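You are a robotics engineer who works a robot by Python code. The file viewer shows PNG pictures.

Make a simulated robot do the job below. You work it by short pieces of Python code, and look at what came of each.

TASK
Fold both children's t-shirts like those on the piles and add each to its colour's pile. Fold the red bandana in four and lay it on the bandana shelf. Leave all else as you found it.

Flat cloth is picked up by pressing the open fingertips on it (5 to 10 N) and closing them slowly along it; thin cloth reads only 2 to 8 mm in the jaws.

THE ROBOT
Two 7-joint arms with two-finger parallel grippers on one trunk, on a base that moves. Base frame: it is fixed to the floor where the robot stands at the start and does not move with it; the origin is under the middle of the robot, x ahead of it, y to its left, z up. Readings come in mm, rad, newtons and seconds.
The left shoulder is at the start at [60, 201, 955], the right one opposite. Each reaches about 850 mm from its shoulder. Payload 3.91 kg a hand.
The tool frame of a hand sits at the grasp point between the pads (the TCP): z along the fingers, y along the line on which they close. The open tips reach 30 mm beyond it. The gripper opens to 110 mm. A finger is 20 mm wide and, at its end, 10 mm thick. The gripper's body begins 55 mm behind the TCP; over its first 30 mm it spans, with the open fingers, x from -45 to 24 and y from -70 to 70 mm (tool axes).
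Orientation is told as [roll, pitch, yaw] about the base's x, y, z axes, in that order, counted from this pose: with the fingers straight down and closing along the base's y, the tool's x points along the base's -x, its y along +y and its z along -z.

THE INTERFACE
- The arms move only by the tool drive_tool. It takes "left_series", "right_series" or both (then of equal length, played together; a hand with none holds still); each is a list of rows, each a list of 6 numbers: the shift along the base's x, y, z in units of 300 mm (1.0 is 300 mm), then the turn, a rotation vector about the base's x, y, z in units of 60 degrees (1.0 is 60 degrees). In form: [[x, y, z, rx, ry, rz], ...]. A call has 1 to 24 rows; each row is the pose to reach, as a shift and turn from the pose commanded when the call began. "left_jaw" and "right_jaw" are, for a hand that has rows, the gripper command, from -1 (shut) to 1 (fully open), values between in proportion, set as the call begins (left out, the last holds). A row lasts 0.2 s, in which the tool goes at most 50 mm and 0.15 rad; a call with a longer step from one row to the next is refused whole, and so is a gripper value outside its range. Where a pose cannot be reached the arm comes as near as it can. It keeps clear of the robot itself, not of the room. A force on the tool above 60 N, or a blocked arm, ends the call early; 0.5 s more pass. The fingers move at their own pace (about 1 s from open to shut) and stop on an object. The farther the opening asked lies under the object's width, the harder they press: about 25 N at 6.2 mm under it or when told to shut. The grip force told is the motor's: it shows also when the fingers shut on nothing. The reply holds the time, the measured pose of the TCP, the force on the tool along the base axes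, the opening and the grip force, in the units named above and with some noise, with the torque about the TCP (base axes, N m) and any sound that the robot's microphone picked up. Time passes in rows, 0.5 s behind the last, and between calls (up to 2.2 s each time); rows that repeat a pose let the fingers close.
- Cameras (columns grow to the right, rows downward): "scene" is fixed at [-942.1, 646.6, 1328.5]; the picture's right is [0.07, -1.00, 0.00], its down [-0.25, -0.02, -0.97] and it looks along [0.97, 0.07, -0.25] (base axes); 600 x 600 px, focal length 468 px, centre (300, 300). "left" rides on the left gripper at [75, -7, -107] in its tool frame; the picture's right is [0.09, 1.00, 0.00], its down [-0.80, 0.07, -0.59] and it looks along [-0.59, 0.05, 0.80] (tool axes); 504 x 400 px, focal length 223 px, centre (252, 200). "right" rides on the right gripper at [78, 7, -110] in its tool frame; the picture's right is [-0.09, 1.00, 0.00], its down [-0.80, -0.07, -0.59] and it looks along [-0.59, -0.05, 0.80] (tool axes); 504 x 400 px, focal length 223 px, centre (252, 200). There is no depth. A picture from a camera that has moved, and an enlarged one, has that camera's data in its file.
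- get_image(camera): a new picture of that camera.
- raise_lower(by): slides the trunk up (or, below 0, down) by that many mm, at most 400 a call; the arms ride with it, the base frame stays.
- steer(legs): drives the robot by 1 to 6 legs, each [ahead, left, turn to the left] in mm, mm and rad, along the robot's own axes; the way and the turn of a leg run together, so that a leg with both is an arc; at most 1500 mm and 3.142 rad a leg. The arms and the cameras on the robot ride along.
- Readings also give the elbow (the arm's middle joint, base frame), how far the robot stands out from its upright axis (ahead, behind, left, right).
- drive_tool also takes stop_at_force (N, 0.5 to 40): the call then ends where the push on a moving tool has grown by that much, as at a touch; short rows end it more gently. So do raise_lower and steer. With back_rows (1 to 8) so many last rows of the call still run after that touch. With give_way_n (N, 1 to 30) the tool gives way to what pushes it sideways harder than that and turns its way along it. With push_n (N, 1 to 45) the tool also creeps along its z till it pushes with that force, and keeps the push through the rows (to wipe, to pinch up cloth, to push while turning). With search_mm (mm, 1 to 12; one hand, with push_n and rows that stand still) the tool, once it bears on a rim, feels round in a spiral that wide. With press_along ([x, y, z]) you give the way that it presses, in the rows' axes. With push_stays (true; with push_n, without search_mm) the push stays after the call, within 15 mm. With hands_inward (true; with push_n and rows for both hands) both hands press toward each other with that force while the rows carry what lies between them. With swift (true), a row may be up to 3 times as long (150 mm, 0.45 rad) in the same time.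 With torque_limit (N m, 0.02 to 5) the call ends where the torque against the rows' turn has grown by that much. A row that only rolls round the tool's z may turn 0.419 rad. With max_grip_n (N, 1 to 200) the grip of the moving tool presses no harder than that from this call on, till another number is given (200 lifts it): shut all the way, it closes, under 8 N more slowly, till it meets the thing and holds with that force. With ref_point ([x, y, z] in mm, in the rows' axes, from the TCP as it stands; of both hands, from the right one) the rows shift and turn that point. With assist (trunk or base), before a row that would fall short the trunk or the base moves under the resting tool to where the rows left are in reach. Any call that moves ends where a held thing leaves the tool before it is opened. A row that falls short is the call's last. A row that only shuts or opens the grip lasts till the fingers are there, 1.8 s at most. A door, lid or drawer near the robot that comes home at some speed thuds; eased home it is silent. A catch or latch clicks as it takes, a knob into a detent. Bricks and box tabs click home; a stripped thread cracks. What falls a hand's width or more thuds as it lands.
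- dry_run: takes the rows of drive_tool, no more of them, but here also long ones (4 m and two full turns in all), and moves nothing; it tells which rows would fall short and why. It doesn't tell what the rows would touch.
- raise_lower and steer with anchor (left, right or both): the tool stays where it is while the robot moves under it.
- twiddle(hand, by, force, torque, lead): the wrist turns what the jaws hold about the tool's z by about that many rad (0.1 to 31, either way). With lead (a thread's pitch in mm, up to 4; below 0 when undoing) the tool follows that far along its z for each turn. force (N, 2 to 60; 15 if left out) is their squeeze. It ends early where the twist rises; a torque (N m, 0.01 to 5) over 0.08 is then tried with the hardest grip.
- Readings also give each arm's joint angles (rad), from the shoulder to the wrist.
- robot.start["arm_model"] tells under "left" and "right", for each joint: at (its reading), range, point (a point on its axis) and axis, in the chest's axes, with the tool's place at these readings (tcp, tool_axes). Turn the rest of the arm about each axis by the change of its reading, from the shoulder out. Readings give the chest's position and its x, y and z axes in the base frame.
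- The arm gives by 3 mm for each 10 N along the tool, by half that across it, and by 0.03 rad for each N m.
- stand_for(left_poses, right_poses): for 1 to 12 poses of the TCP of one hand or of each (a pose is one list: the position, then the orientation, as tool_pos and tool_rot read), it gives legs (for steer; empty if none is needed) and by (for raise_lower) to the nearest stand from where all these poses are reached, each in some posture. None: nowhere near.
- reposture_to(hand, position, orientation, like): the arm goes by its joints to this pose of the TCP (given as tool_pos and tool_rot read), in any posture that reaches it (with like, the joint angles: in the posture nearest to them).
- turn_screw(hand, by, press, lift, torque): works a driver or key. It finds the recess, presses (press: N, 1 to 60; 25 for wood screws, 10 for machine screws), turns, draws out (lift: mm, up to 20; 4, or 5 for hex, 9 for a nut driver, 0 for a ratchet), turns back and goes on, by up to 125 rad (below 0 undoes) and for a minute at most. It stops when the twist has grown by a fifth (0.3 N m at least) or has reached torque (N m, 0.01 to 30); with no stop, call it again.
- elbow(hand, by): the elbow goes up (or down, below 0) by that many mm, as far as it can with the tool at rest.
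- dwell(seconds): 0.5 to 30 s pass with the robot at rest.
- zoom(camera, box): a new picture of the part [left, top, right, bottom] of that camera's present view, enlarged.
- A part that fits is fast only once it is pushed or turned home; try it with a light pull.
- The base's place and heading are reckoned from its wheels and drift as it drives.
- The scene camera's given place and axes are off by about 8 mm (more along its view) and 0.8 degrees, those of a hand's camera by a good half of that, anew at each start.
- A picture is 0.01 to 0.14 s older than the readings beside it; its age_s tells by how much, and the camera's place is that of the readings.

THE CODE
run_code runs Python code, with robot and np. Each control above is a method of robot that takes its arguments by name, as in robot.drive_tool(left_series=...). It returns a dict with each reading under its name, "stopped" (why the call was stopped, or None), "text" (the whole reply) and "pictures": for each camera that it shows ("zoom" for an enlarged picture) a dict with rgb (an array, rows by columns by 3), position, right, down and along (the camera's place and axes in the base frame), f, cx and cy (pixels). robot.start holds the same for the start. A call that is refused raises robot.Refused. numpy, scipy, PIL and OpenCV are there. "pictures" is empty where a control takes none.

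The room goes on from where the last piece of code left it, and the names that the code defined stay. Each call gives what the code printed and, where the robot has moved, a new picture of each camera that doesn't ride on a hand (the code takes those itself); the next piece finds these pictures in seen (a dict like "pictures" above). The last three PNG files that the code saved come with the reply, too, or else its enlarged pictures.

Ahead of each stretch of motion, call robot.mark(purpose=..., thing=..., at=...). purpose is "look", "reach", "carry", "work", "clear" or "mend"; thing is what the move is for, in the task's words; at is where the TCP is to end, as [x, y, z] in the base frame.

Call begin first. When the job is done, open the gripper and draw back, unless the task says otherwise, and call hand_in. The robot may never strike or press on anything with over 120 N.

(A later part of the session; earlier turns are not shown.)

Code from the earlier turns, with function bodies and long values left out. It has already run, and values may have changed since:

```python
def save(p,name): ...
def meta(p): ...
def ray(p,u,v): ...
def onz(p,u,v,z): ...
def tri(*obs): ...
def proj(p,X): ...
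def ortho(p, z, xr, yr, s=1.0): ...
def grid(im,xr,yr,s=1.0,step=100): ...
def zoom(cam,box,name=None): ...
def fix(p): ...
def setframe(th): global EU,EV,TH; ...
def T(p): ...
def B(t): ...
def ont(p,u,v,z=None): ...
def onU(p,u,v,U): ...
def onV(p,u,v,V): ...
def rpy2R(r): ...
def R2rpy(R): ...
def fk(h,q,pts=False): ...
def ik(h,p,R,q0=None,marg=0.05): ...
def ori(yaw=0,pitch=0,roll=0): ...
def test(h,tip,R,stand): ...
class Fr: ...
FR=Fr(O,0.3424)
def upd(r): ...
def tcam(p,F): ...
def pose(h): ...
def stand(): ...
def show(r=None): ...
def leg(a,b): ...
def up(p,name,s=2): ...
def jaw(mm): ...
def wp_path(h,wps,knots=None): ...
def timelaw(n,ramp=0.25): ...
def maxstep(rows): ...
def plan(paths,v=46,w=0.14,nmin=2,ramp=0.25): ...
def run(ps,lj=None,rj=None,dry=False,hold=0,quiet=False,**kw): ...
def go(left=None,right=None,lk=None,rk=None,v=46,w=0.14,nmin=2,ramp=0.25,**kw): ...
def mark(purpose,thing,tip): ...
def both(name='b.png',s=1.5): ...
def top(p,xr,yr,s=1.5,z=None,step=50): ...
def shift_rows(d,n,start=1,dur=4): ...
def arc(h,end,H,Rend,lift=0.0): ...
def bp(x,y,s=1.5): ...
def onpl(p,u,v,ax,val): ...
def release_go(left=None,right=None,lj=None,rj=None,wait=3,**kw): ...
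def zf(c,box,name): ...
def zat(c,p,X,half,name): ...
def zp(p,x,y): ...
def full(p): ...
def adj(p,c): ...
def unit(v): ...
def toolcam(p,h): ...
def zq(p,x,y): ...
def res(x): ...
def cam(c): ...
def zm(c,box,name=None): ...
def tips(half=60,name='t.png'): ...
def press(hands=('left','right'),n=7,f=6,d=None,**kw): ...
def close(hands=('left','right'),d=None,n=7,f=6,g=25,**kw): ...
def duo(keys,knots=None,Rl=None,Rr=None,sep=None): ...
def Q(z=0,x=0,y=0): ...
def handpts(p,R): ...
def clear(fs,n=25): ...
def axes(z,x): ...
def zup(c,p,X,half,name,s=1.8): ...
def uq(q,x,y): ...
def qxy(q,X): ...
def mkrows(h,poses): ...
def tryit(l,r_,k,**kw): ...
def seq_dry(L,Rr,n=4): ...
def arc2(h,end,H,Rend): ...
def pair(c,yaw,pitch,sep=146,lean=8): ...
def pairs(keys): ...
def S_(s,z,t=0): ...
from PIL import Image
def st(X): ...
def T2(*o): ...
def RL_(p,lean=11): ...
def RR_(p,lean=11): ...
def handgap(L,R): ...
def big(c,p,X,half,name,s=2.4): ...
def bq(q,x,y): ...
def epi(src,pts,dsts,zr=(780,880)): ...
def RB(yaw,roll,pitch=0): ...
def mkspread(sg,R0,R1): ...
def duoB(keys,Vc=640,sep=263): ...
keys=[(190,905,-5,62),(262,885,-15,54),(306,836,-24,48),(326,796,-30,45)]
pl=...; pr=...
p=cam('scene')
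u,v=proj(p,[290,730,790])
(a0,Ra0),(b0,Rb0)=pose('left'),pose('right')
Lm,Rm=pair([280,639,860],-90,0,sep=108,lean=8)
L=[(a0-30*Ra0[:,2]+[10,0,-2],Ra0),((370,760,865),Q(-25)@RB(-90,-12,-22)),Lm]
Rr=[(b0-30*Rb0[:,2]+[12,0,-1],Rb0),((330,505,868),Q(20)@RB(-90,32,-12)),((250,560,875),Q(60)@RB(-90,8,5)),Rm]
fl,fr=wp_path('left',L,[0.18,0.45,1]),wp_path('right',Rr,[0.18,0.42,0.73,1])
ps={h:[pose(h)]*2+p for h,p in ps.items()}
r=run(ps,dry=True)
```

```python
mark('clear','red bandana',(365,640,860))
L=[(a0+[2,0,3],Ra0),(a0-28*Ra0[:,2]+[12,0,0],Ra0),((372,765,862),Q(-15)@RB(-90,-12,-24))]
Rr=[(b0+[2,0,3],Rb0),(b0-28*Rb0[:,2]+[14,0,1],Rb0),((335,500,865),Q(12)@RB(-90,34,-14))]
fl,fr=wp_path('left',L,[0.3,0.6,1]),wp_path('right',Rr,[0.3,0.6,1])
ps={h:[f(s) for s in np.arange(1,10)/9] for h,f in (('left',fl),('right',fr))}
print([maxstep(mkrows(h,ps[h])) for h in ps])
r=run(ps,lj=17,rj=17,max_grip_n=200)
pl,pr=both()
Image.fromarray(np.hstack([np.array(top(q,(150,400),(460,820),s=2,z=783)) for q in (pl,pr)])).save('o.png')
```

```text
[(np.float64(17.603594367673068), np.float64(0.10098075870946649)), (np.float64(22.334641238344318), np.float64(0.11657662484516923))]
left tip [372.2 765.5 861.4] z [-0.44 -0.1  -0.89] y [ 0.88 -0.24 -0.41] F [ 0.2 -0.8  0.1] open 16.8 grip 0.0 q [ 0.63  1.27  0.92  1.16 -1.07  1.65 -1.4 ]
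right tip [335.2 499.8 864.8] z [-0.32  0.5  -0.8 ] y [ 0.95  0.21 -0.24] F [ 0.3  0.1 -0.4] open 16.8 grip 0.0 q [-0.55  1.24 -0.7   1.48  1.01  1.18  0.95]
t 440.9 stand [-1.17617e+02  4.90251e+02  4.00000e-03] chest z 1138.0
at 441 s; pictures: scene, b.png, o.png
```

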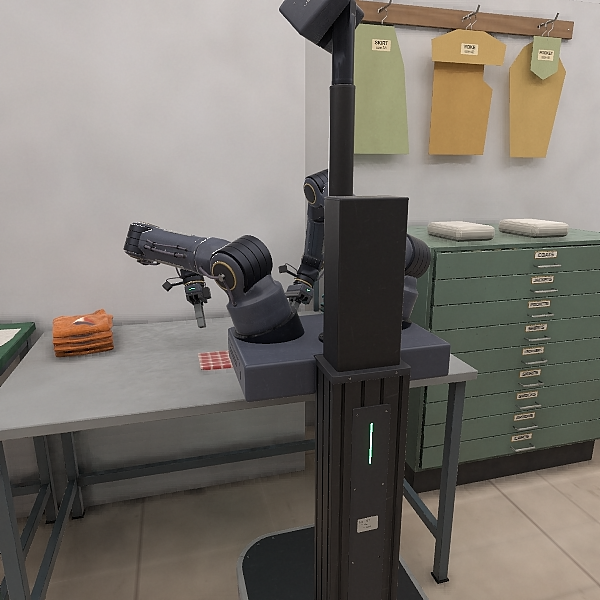

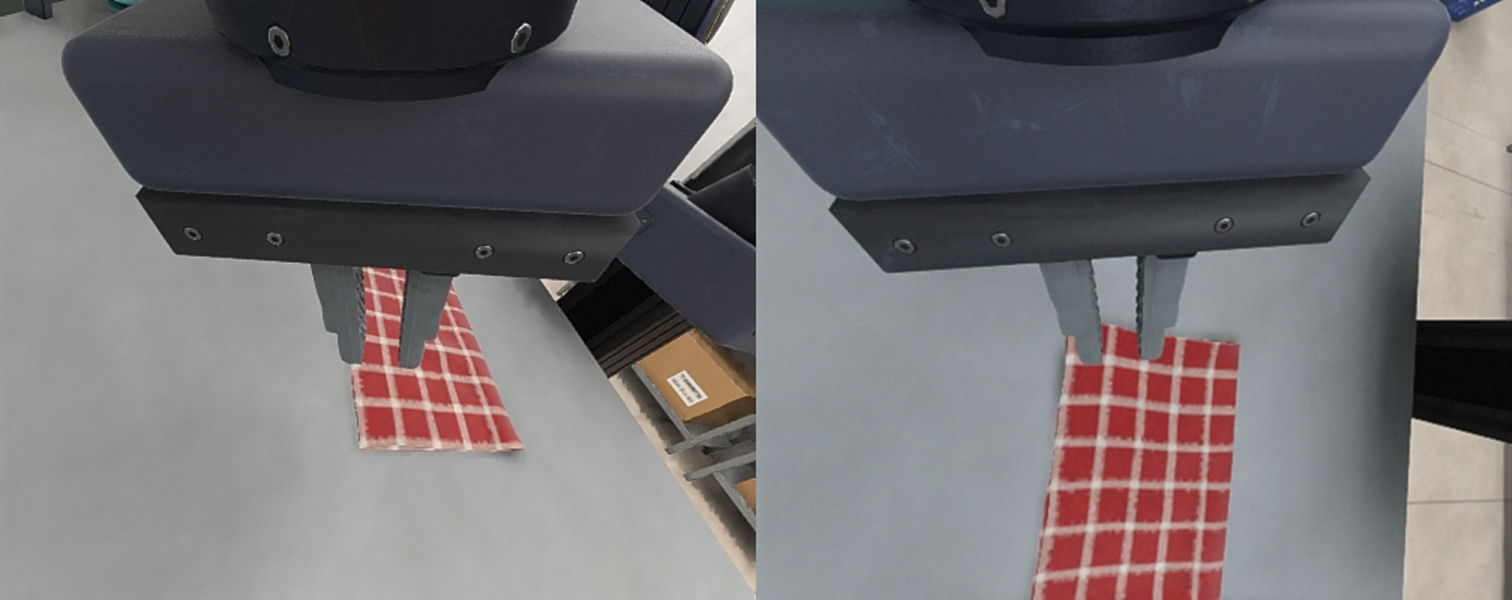

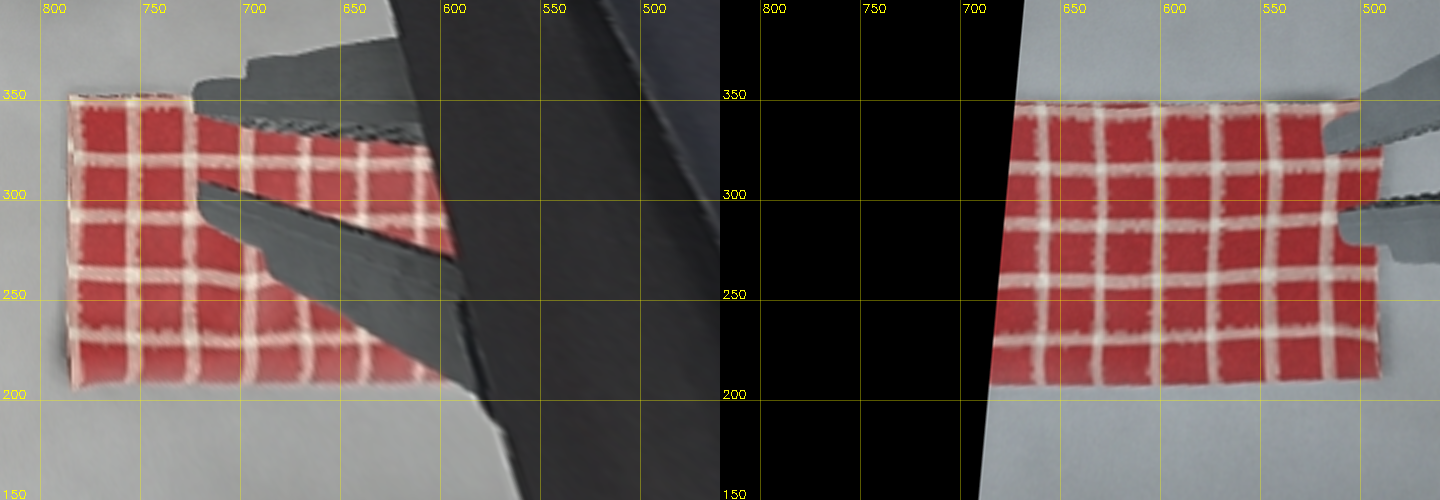

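```python
Lm,Rm=pair([279,639,830],-90,0,sep=108,lean=7)
L=[((372,700,862),Q(-55)@RB(-90,-9,-10)),Lm]
Rr=[((255,545,872),Q(52)@RB(-90,12,0)),Rm]
fl,fr=wp_path('left',L,[0.5,1]),wp_path('right',Rr,[0.5,1])
print(clear([fl]),clear([fr]),min(handgap(fl(s),fr(s)) for s in np.linspace(0,1,30)))
r=go(left=fl,right=fr,dry=True)
if 'every row' in r['text']:
    mark('reach','red bandana: its middle line',(279,639,783))
    r=go(left=fl,right=fr,lj=42,rj=42)
    print(FR.T(r['left_elbow']),FR.T(r['right_elbow']))
    pl,pr=both()
    Image.fromarray(np.hstack([np.array(top(q,(150,400),(460,820),s=2,z=783)) for q in (pl,pr)])).save('o.png')
```

```text
{'tray': 316, 'brL': 352, 'brR': 544, 'cab': 652, 'table': 124, 'wall': 202} {'tray': 103, 'brL': 137, 'brR': 280, 'cab': 388, 'table': 112, 'wall': 271} 31.50233368480668
16 rows; every row is in reach
left tip [332.8 639.1 830.2] z [-0.12 -0.   -0.99] y [ 0. -1. -0.] F [ 0.4 -0.5  0.2] open 41.7 grip 0.0 q [ 0.59  1.31  0.99  1.7  -1.45  1.34 -2.12]
right tip [225.2 638.9 830. ] z [ 0.11 -0.   -0.99] y [ 0.  1. -0.] F [-0.2 -0.2  0. ] open 41.7 grip 0.0 q [-1.33  1.36 -0.6   1.68  0.68  0.54  0.44]
t 444.5 stand [-1.17617e+02  4.90251e+02  4.00000e-03] chest z 1138.1
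[ 211.49694707  896.53576523 1156.        ] [  20.99755352  570.5741401  1313.        ]
at 445 s; pictures: scene, b.png, o.png
```

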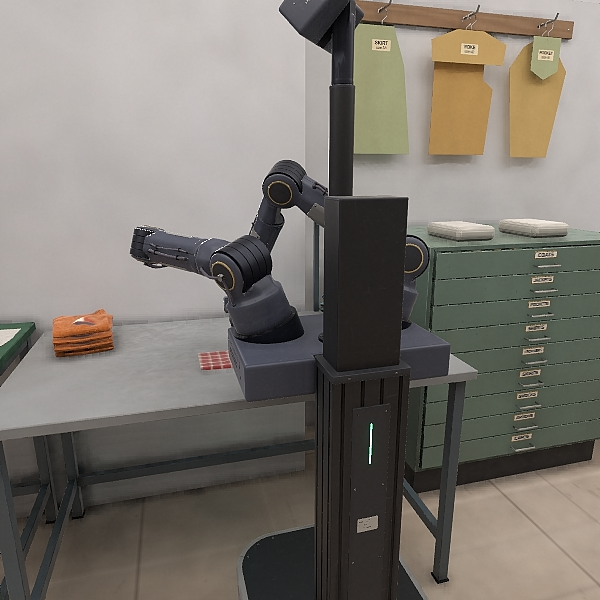

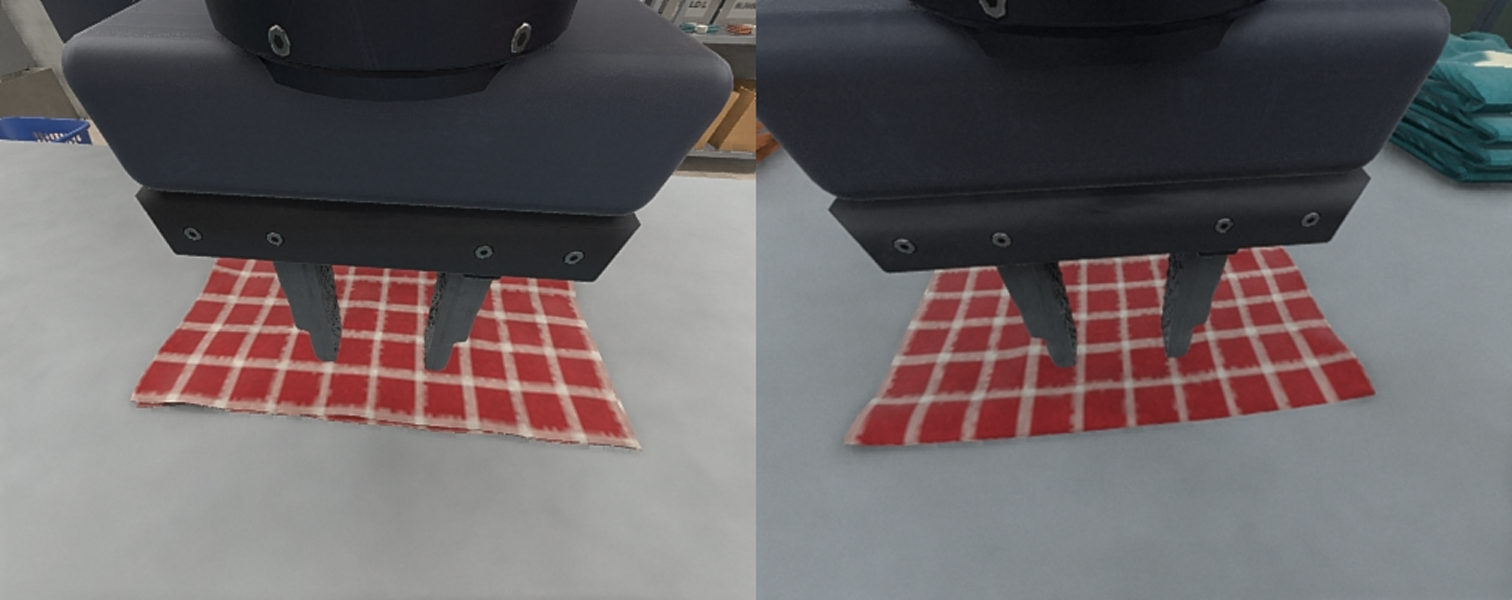

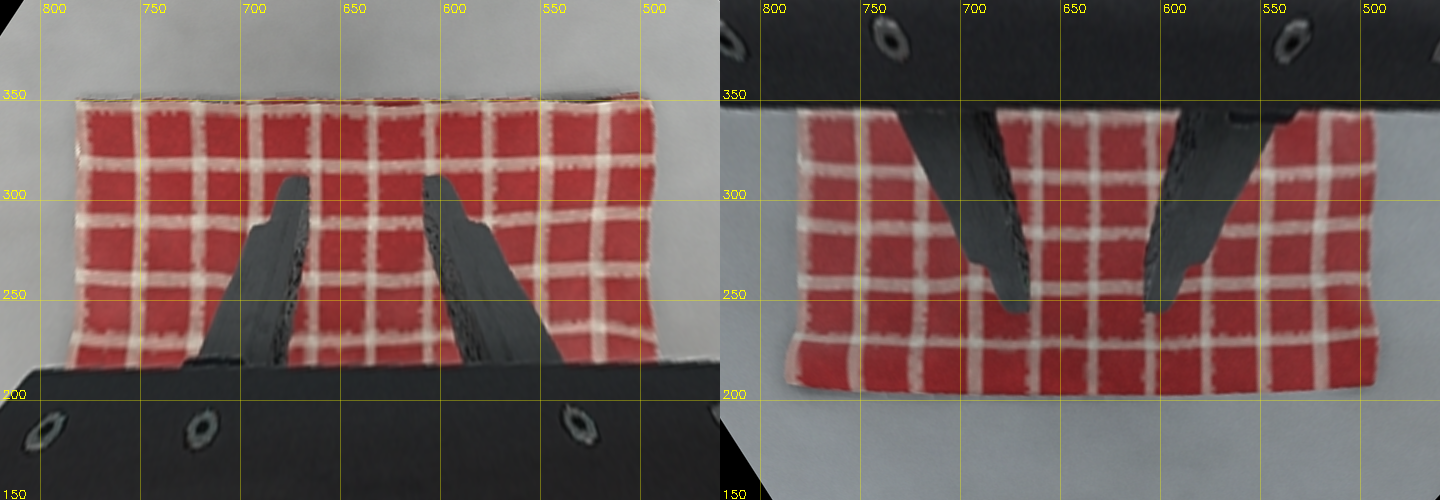

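```python
Lm,Rm=pair([279.5,637.3,786],-90,0,sep=115,lean=5)
print(handgap(Lm,Rm))
r=go(left=[Lm],right=[Rm],v=25)
mark('work','red bandana: pinch up the second fold',(279,637,783))
r=press(n=5,f=7)
r=close(n=8,f=7,g=25)
both(); tips(80)
```

```text
35.05153574411179
left tip [337.4 636.1 786.5] z [-0.09 -0.   -1.  ] y [ 0. -1.  0.] F [ 0.3 -0.4  0.2] open 41.7 grip 0.2 q [ 0.6   1.4   0.93  1.67 -1.55  1.26 -2.1 ]
right tip [222.2 636.7 786.1] z [ 0.09  0.   -1.  ] y [0. 1. 0.] F [-0.2 -0.   0. ] open 41.7 grip 0.2 q [-1.26  1.45 -0.54  1.64  0.7   0.47  0.41]
t 446.0 stand [-1.17617e+02  4.90251e+02  4.00000e-03] chest z 1137.0
left tip [337.9 636.  782.5] z [-0.09 -0.   -1.  ] y [ 0. -1. -0.] F [-0.7  0.6  9.1] open 41.7 grip 0.1 q [ 0.59  1.4   0.92  1.67 -1.56  1.26 -2.1 ]
right tip [221.8 637.1 782.2] z [ 0.09  0.   -1.  ] y [0. 1. 0.] F [-0.2 -1.3  6.9] open 41.7 grip 0.0 q [-1.25  1.46 -0.54  1.63  0.7   0.47  0.41]
t 447.3 stand [-1.17617e+02  4.90251e+02  4.00000e-03] chest z 1137.1
left tip [338.2 636.  782.6] z [-0.09 -0.   -1.  ] y [ 0. -1.  0.] F [-0.   0.5  6.8] open 2.0 grip 24.6 q [ 0.59  1.4   0.92  1.66 -1.55  1.25 -2.1 ]
right tip [222.4 637.6 782.3] z [ 0.09  0.   -1.  ] y [0. 1. 0.] F [0.1 0.5 6.5] open 3.9 grip 3.5 q [-1.25  1.46 -0.53  1.64  0.7   0.46  0.41]
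t 453.9 stand [-1.17617e+02  4.90251e+02  4.00000e-03] chest z 1137.0
at 454 s; pictures: scene, b.png, t.png
```

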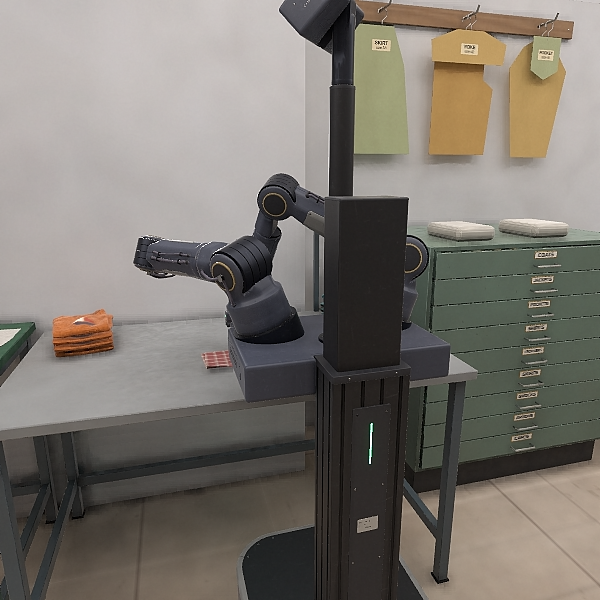

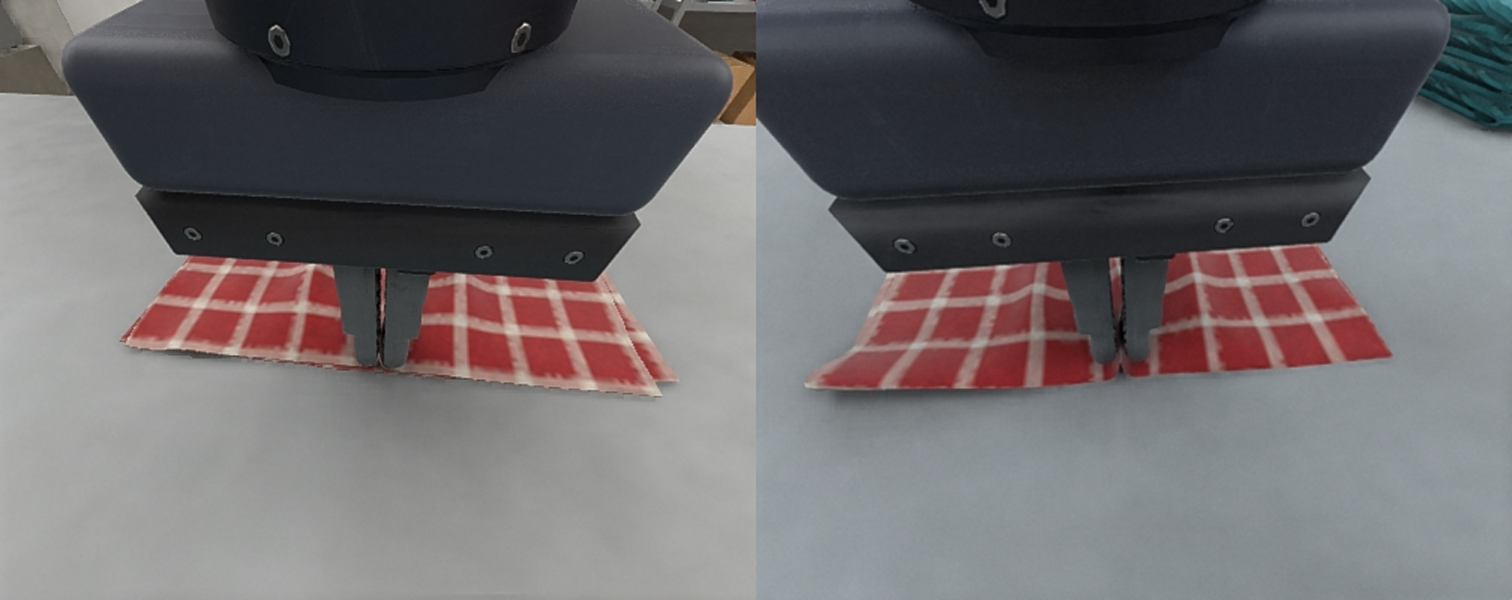

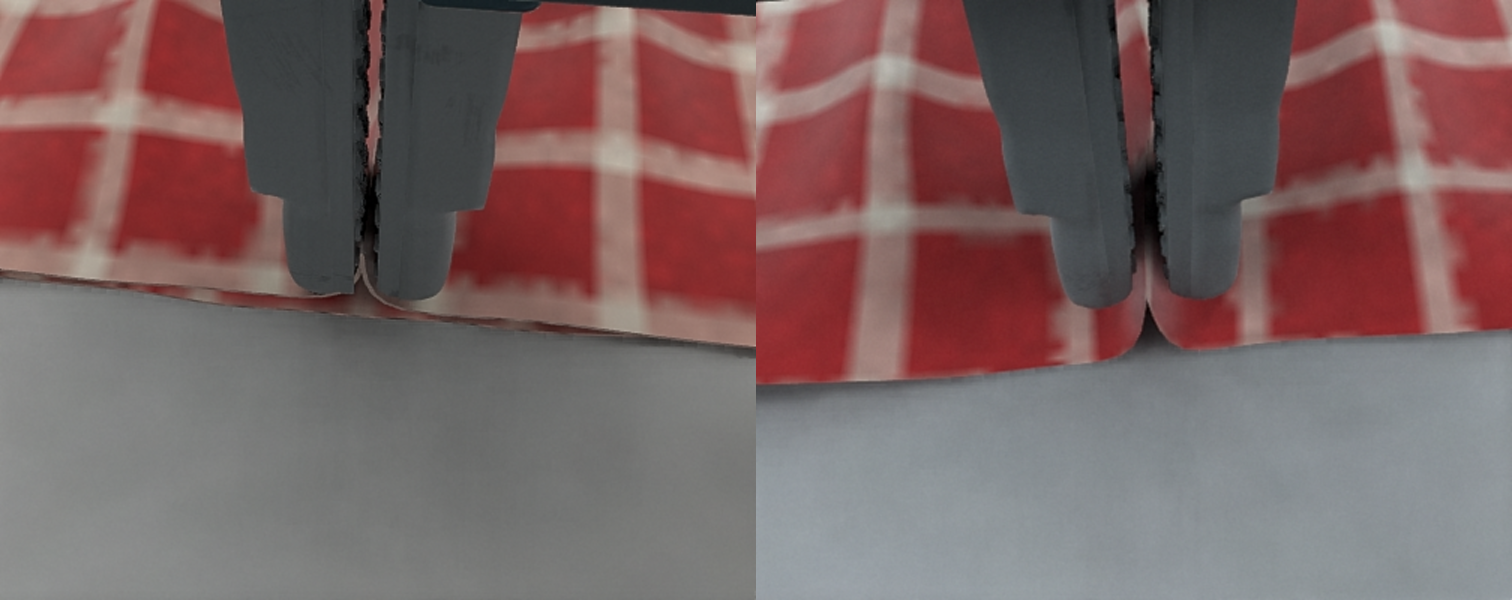

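```python
Lm,Rm=pair([280,637,828],-90,0,sep=116,lean=5)
r=go(left=[Lm],right=[Rm],v=12,lj=0,rj=0,max_grip_n=200)
pl,pr=both(); 
ql=zat('left',pl,[345,637,800],130,'l.png')
```

```text
left tip [336.9 637.6 824.6] z [-0.09  0.   -1.  ] y [-0. -1. -0.] F [ 0.4 -0.6  0.2] open 2.0 grip 25.0 q [ 0.59  1.32  0.98  1.71 -1.48  1.31 -2.1 ]
right tip [221.7 636.6 825.1] z [ 0.09 -0.   -1.  ] y [-0.  1. -0.] F [-0.1 -0.1 -0.2] open 3.5 grip 2.9 q [-1.31  1.36 -0.58  1.67  0.66  0.55  0.44]
t 456.1 stand [-1.17617e+02  4.90251e+02  4.00000e-03] chest z 1136.8
at 456 s; pictures: scene, b.png, l.png
```

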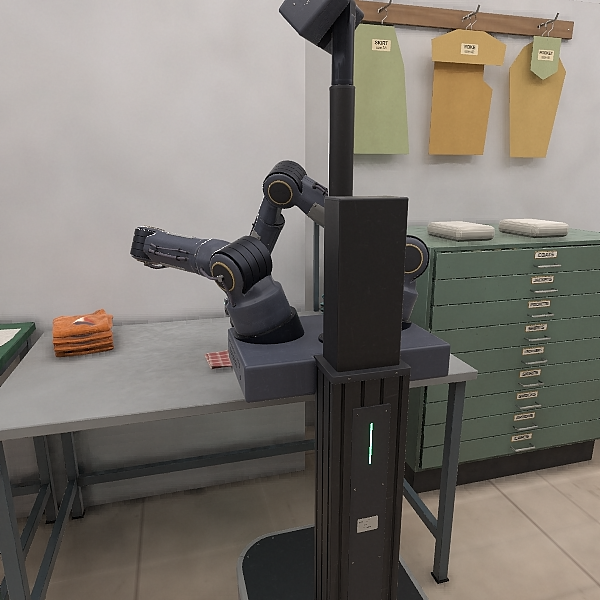

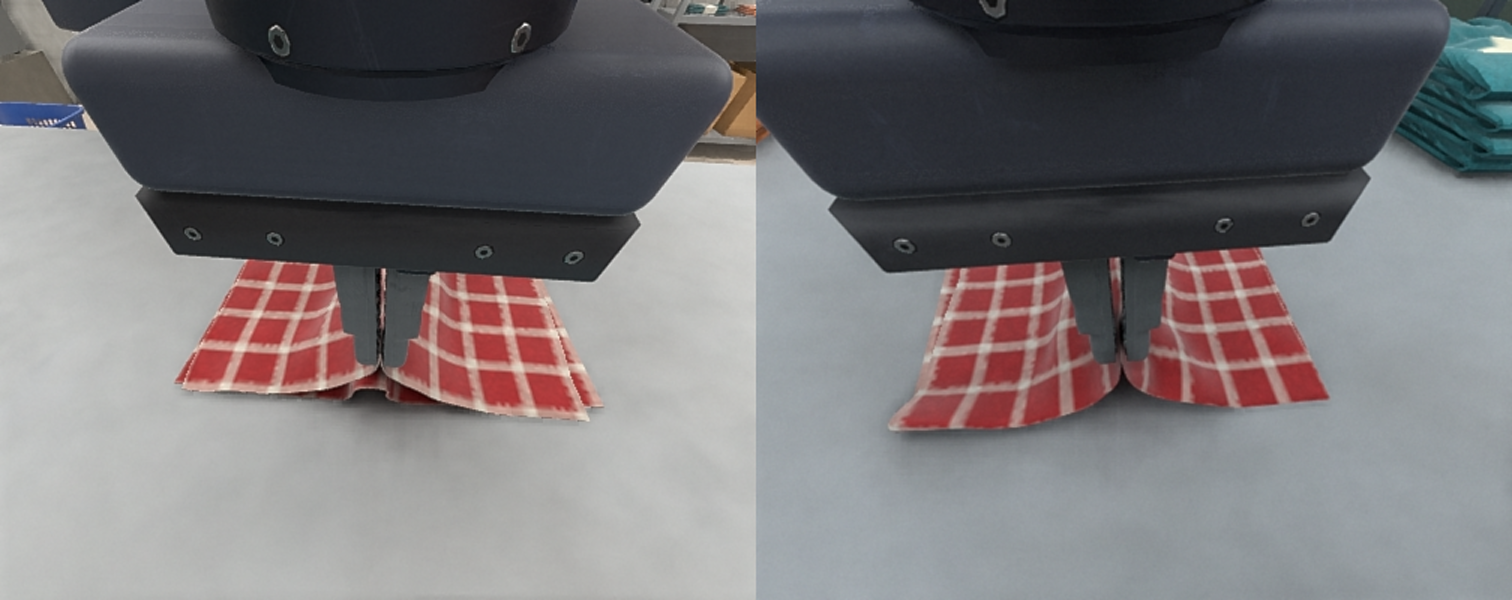

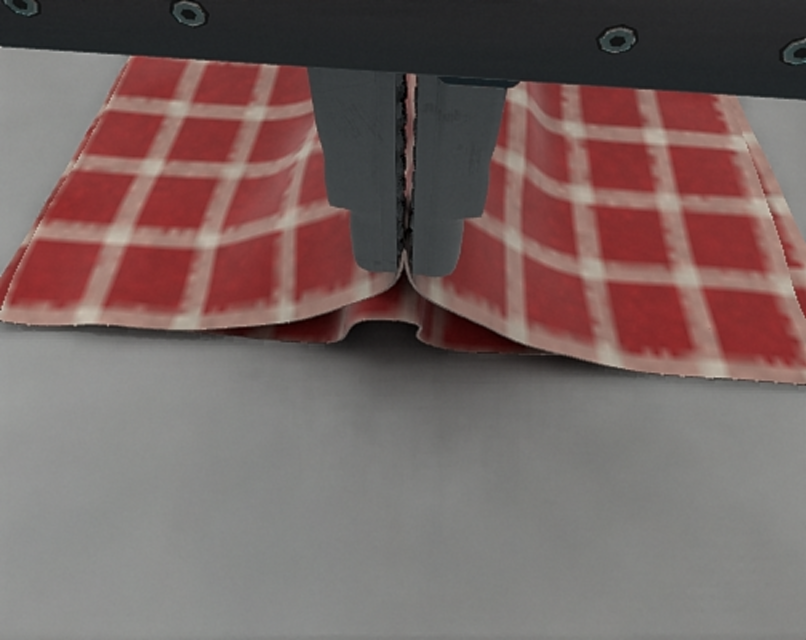

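```python
for z in (800,810,820): print(z,onz(*zp(ql,355,322),z).round(1),onz(*zp(ql,416,324),z).round(1))
print('feet',onz(*zp(ql,338,341),782).round(1),onz(*zp(ql,428,345),782).round(1))
print('top ends',onz(pl,*bp(185,388),783).round(1),onz(pl,*bp(590,420),783).round(1),'bottom ends',onz(pl,*bp(175,383),781).round(1),onz(pl,*bp(605,405),781).round(1))
print('near ends',onz(pr,*bp(888,430),785).round(1),onz(pr,*bp(1329,399),783).round(1))
```

```text
800 [347.3 624.8 800. ] [346.4 640.6 800. ]
810 [352.3 625.8 810. ] [351.4 640.6 810. ]
820 [357.3 626.7 820. ] [356.5 640.6 820. ]
feet [344.6 619.2 782. ] [343.3 644.4 782. ]
top ends [347.6 524.5 783. ] [344.4 755.3 783. ] bottom ends [344.2 515.8 781. ] [333.4 768.4 781. ]
near ends [205.9 759.1 785. ] [201.5 521.4 783. ]
at 456 s; pictures: none, as the robot has not moved
```

```python
mark('mend','red bandana: take both layers at the far end of the fold',(335,634,785))
Lm,Rm=pair([280,637,805],-90,0,sep=116,lean=5)
r=go(left=[(Lm[0]+[0,-1,0],Lm[1])],right=[Rm],v=10)
pl=cam('left'); ql=zat('left',pl,[345,637,795],130,'l.png')
print('x')
```

```text
left tip [337.8 636.  805. ] z [-0.08  0.   -1.  ] y [ 0. -1. -0.] F [ 0.2 -0.6  0.3] open 2.0 grip 25.2 q [ 0.58  1.35  0.94  1.7  -1.52  1.27 -2.09]
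right tip [221.9 636.9 804.9] z [ 0.09  0.   -1.  ] y [-0.  1.  0.] F [-0.2  0.2  0.2] open 3.5 grip 2.7 q [-1.28  1.4  -0.55  1.66  0.68  0.5   0.42]
t 457.1 stand [-1.17617e+02  4.90251e+02  4.00000e-03] chest z 1136.8
x
at 457 s; pictures: scene, l.png
```

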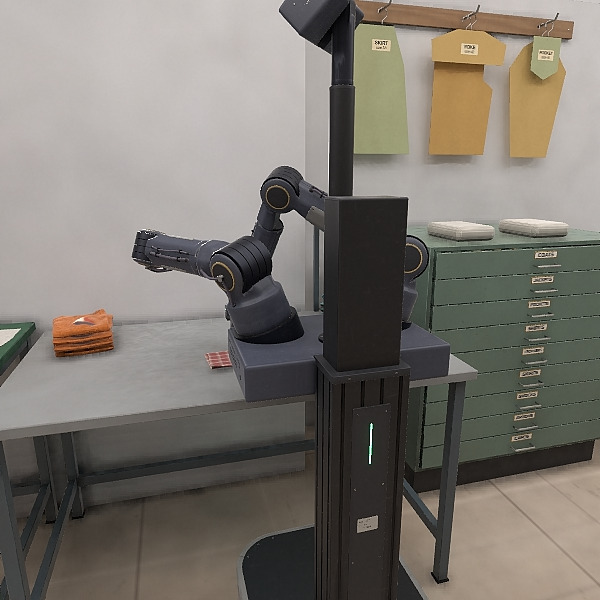

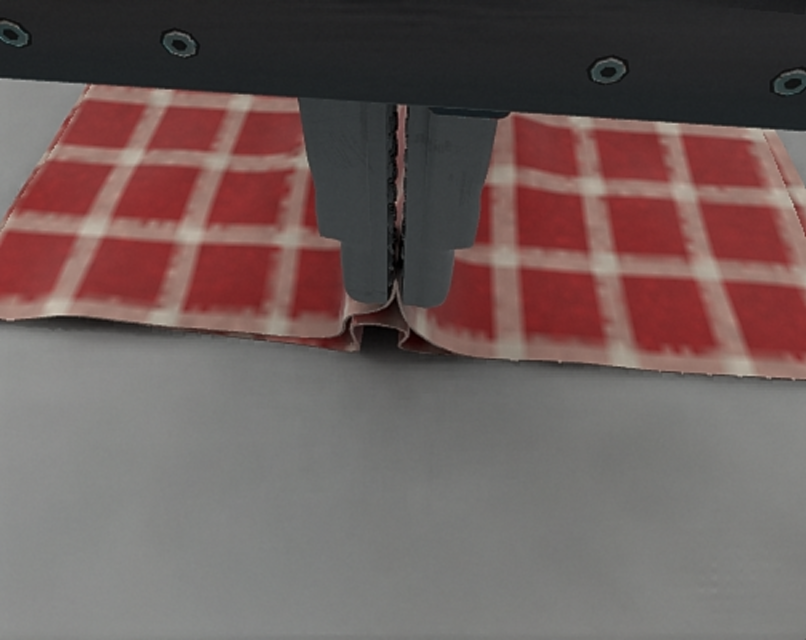

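```python
a0,Ra0=pose('left'); b0,Rb0=pose('right')
Ra=pair([0,0,0],-90,0,lean=5)[0][1]; Rb=pair([0,0,0],-90,0,lean=5)[1][1]
psl=[(a0+[0,-1,0],Ra),(a0+[0,-2,0],Ra),(a0+[-1,-3,0],Ra),(np.array([336,633,799.]),Ra),(np.array([335,633,791.]),Ra),(np.array([335,633,784.5]),Ra)]
psr=[(b0,Rb)]*3+[(np.array([222,637,z]),Rb) for z in (800,794,788.)]
r=run({'left':psl,'right':psr},lj=26)
pl=cam('left'); ql=zat('left',pl,[345,634,790],70,'l.png'); both()
```

```text
left tip [334.6 632.8 784.1] z [-0.08 -0.   -1.  ] y [ 0. -1. -0.] F [ 0.1 -0.5  0.6] open 26.1 grip 0.1 q [ 0.59  1.4   0.91  1.68 -1.57  1.25 -2.08]
right tip [222.  637.7 789.9] z [ 0.08 -0.   -1.  ] y [-0.  1. -0.] F [-0.2  0.3  4.3] open 3.9 grip 3.1 q [-1.26  1.45 -0.55  1.63  0.7   0.49  0.41]
t 458.9 stand [-1.17617e+02  4.90251e+02  4.00000e-03] chest z 1138.9
at 459 s; pictures: scene, l.png, b.png
```

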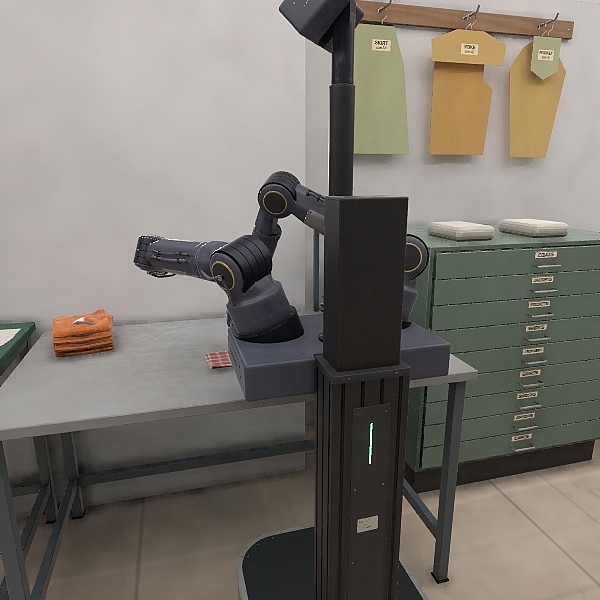

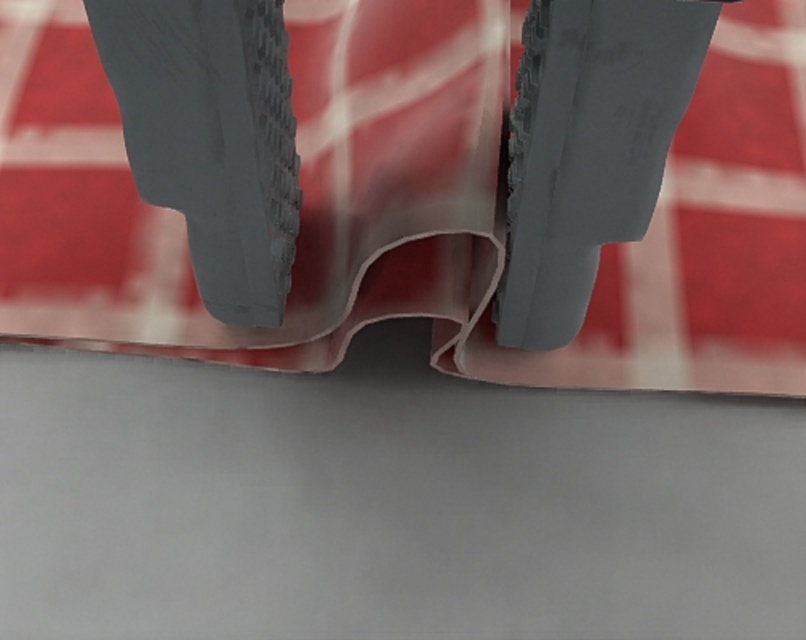

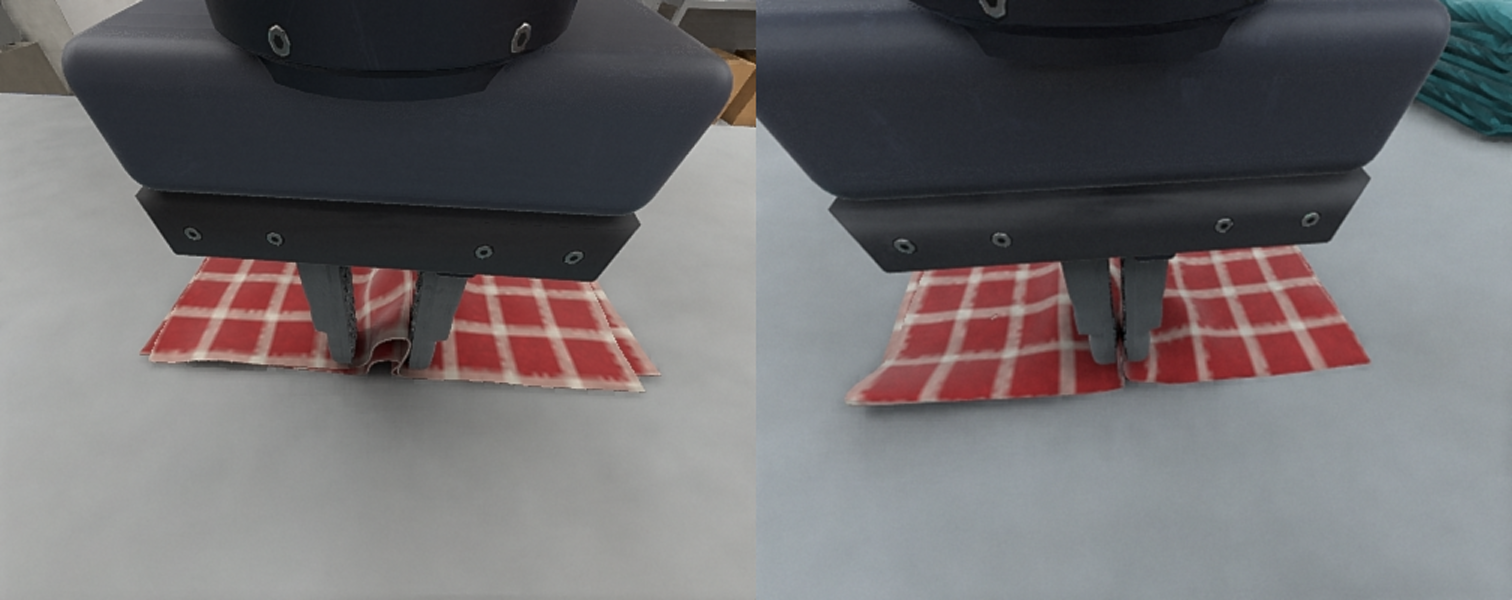

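```python
r=upd(robot.drive_tool(left_series=shift_rows([0,2,0],5,1,3),left_jaw=jaw(45),push_n=4,press_along=[0,0,-1])); show(r)
pl=cam('left'); ql=zat('left',pl,[345,634,790],70,'l.png'); both()
```

```text
left tip [334.9 634.2 782.7] z [-0.08 -0.   -1.  ] y [-0. -1.  0.] F [ 0.3 -1.6  3.5] open 45.2 grip 0.0 q [ 0.59  1.4   0.91  1.68 -1.57  1.24 -2.09]
right tip [222.2 637.5 789.7] z [ 0.08 -0.   -1.  ] y [-0.  1. -0.] F [-0.2  0.4  4.6] open 3.9 grip 3.1 q [-1.26  1.45 -0.55  1.63  0.7   0.49  0.41]
t 460.6 stand [-1.17617e+02  4.90251e+02  4.00000e-03] chest z 1138.7
at 461 s; pictures: scene, l.png, b.png
```

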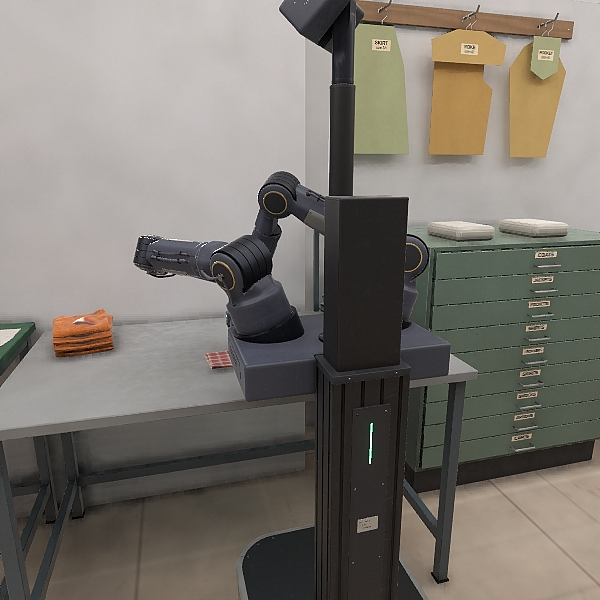

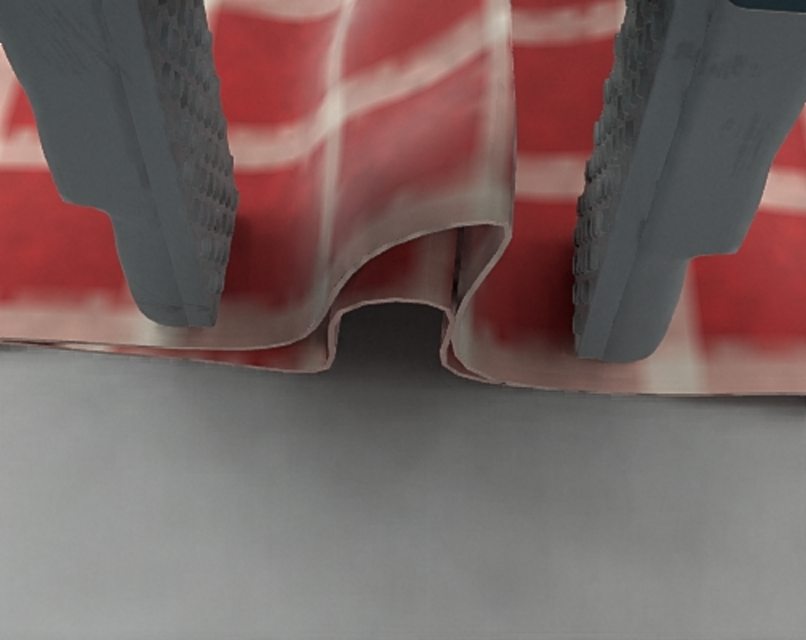

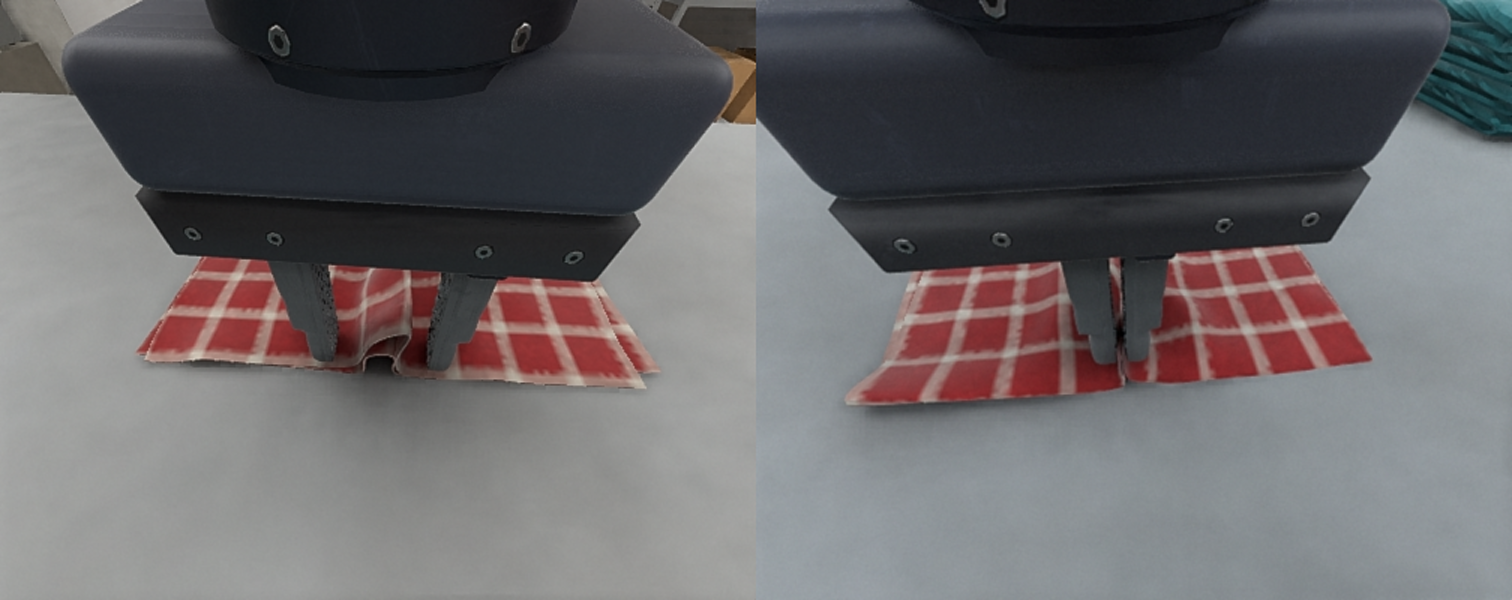

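```python
rows=shift_rows([0,0,3.2],6,0,1)
r=upd(robot.drive_tool(left_series=rows,left_jaw=-1,max_grip_n=200)); show(r)
pl=cam('left'); ql=zat('left',pl,[345,634,790],70,'l.png'); both()
```

```text
left tip [334.4 634.7 784.5] z [-0.09 -0.   -1.  ] y [-0. -1.  0.] F [ 0.2 -0.6  0.3] open 12.5 grip 24.9 q [ 0.59  1.39  0.91  1.68 -1.56  1.24 -2.09]
right tip [222.1 637.6 789.8] z [ 0.08 -0.   -1.  ] y [-0.  1. -0.] F [-0.2  0.4  4.1] open 3.9 grip 2.9 q [-1.26  1.45 -0.55  1.63  0.7   0.49  0.41]
t 461.9 stand [-1.17617e+02  4.90251e+02  4.00000e-03] chest z 1138.7
at 462 s; pictures: scene, l.png, b.png
```

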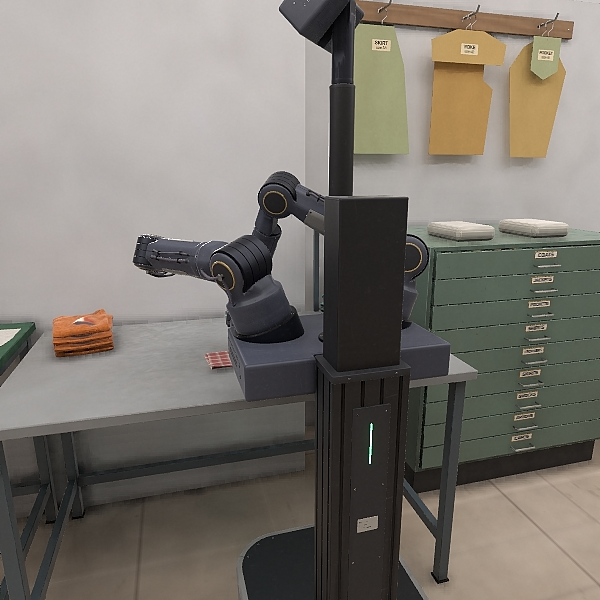

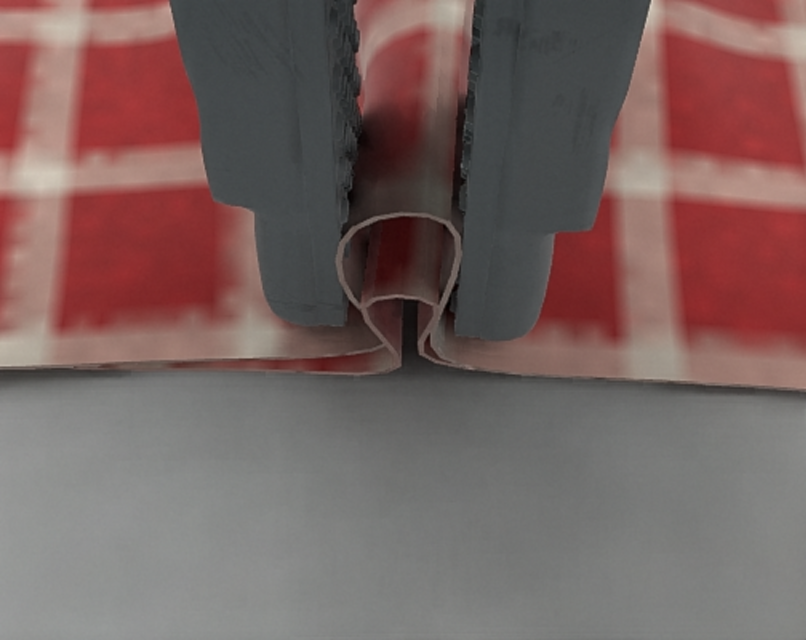

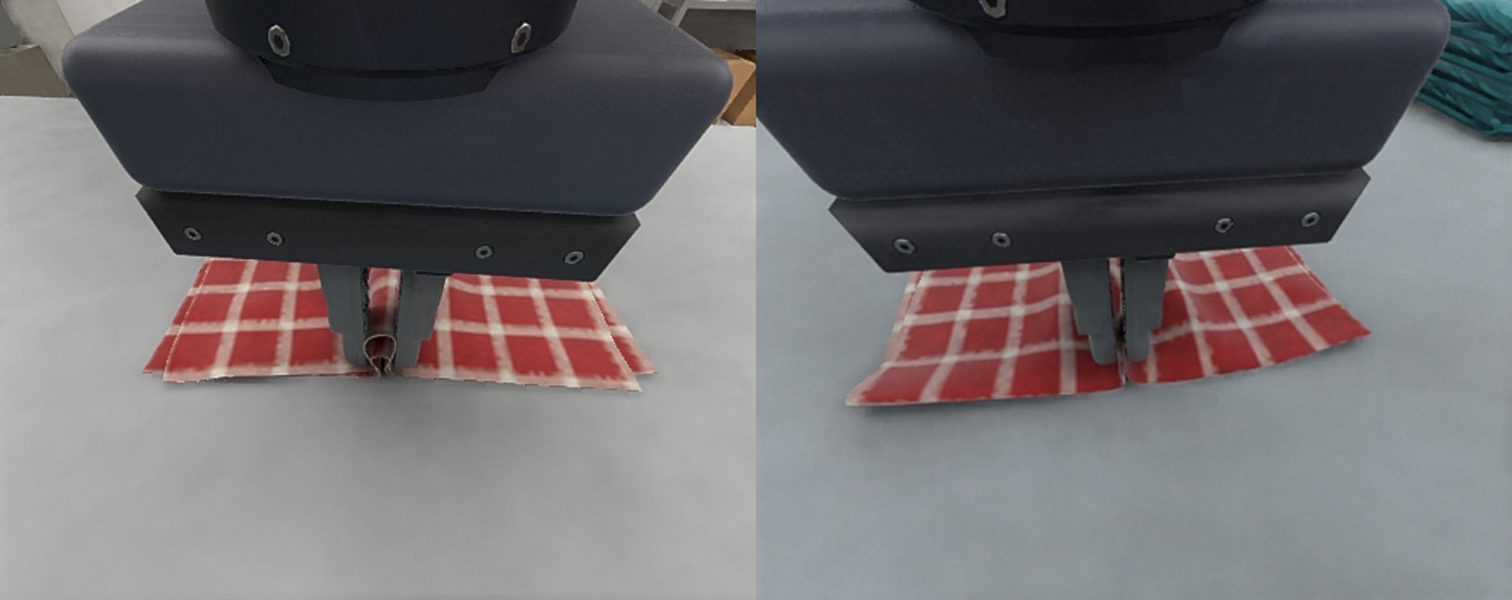

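```python
mark('work','red bandana: lift the second fold so the halves hang together',(279,636,950))
L=[((335,635,830),Ra),((336,636,943),Ra)]; Rr=[((222,637,838),Rb),((222,636,951),Rb)]
r=go(left=L,right=Rr,v=22)
pl,pr=both()
ql=zat('left',pl,[345,636,880],80,'l.png'); qr=zat('right',pr,[210,636,880],80,'r.png')
```

```text
left tip [336.3 635.9 943.2] z [-0.09  0.   -1.  ] y [ 0. -1. -0.] F [ 0.2 -0.7  0. ] open 12.5 grip 25.2 q [ 0.56  1.11  1.16  1.74 -1.27  1.47 -2.12]
right tip [222.5 635.5 949.1] z [ 0.09  0.   -1.  ] y [0.01 1.   0.  ] F [-0.1  0.3  0.1] open 3.9 grip 2.8 q [-1.43  1.12 -0.74  1.7   0.55  0.81  0.51]
t 464.2 stand [-1.17617e+02  4.90251e+02  4.00000e-03] chest z 1138.8
at 465 s; pictures: scene, b.png, l.png, r.png
```

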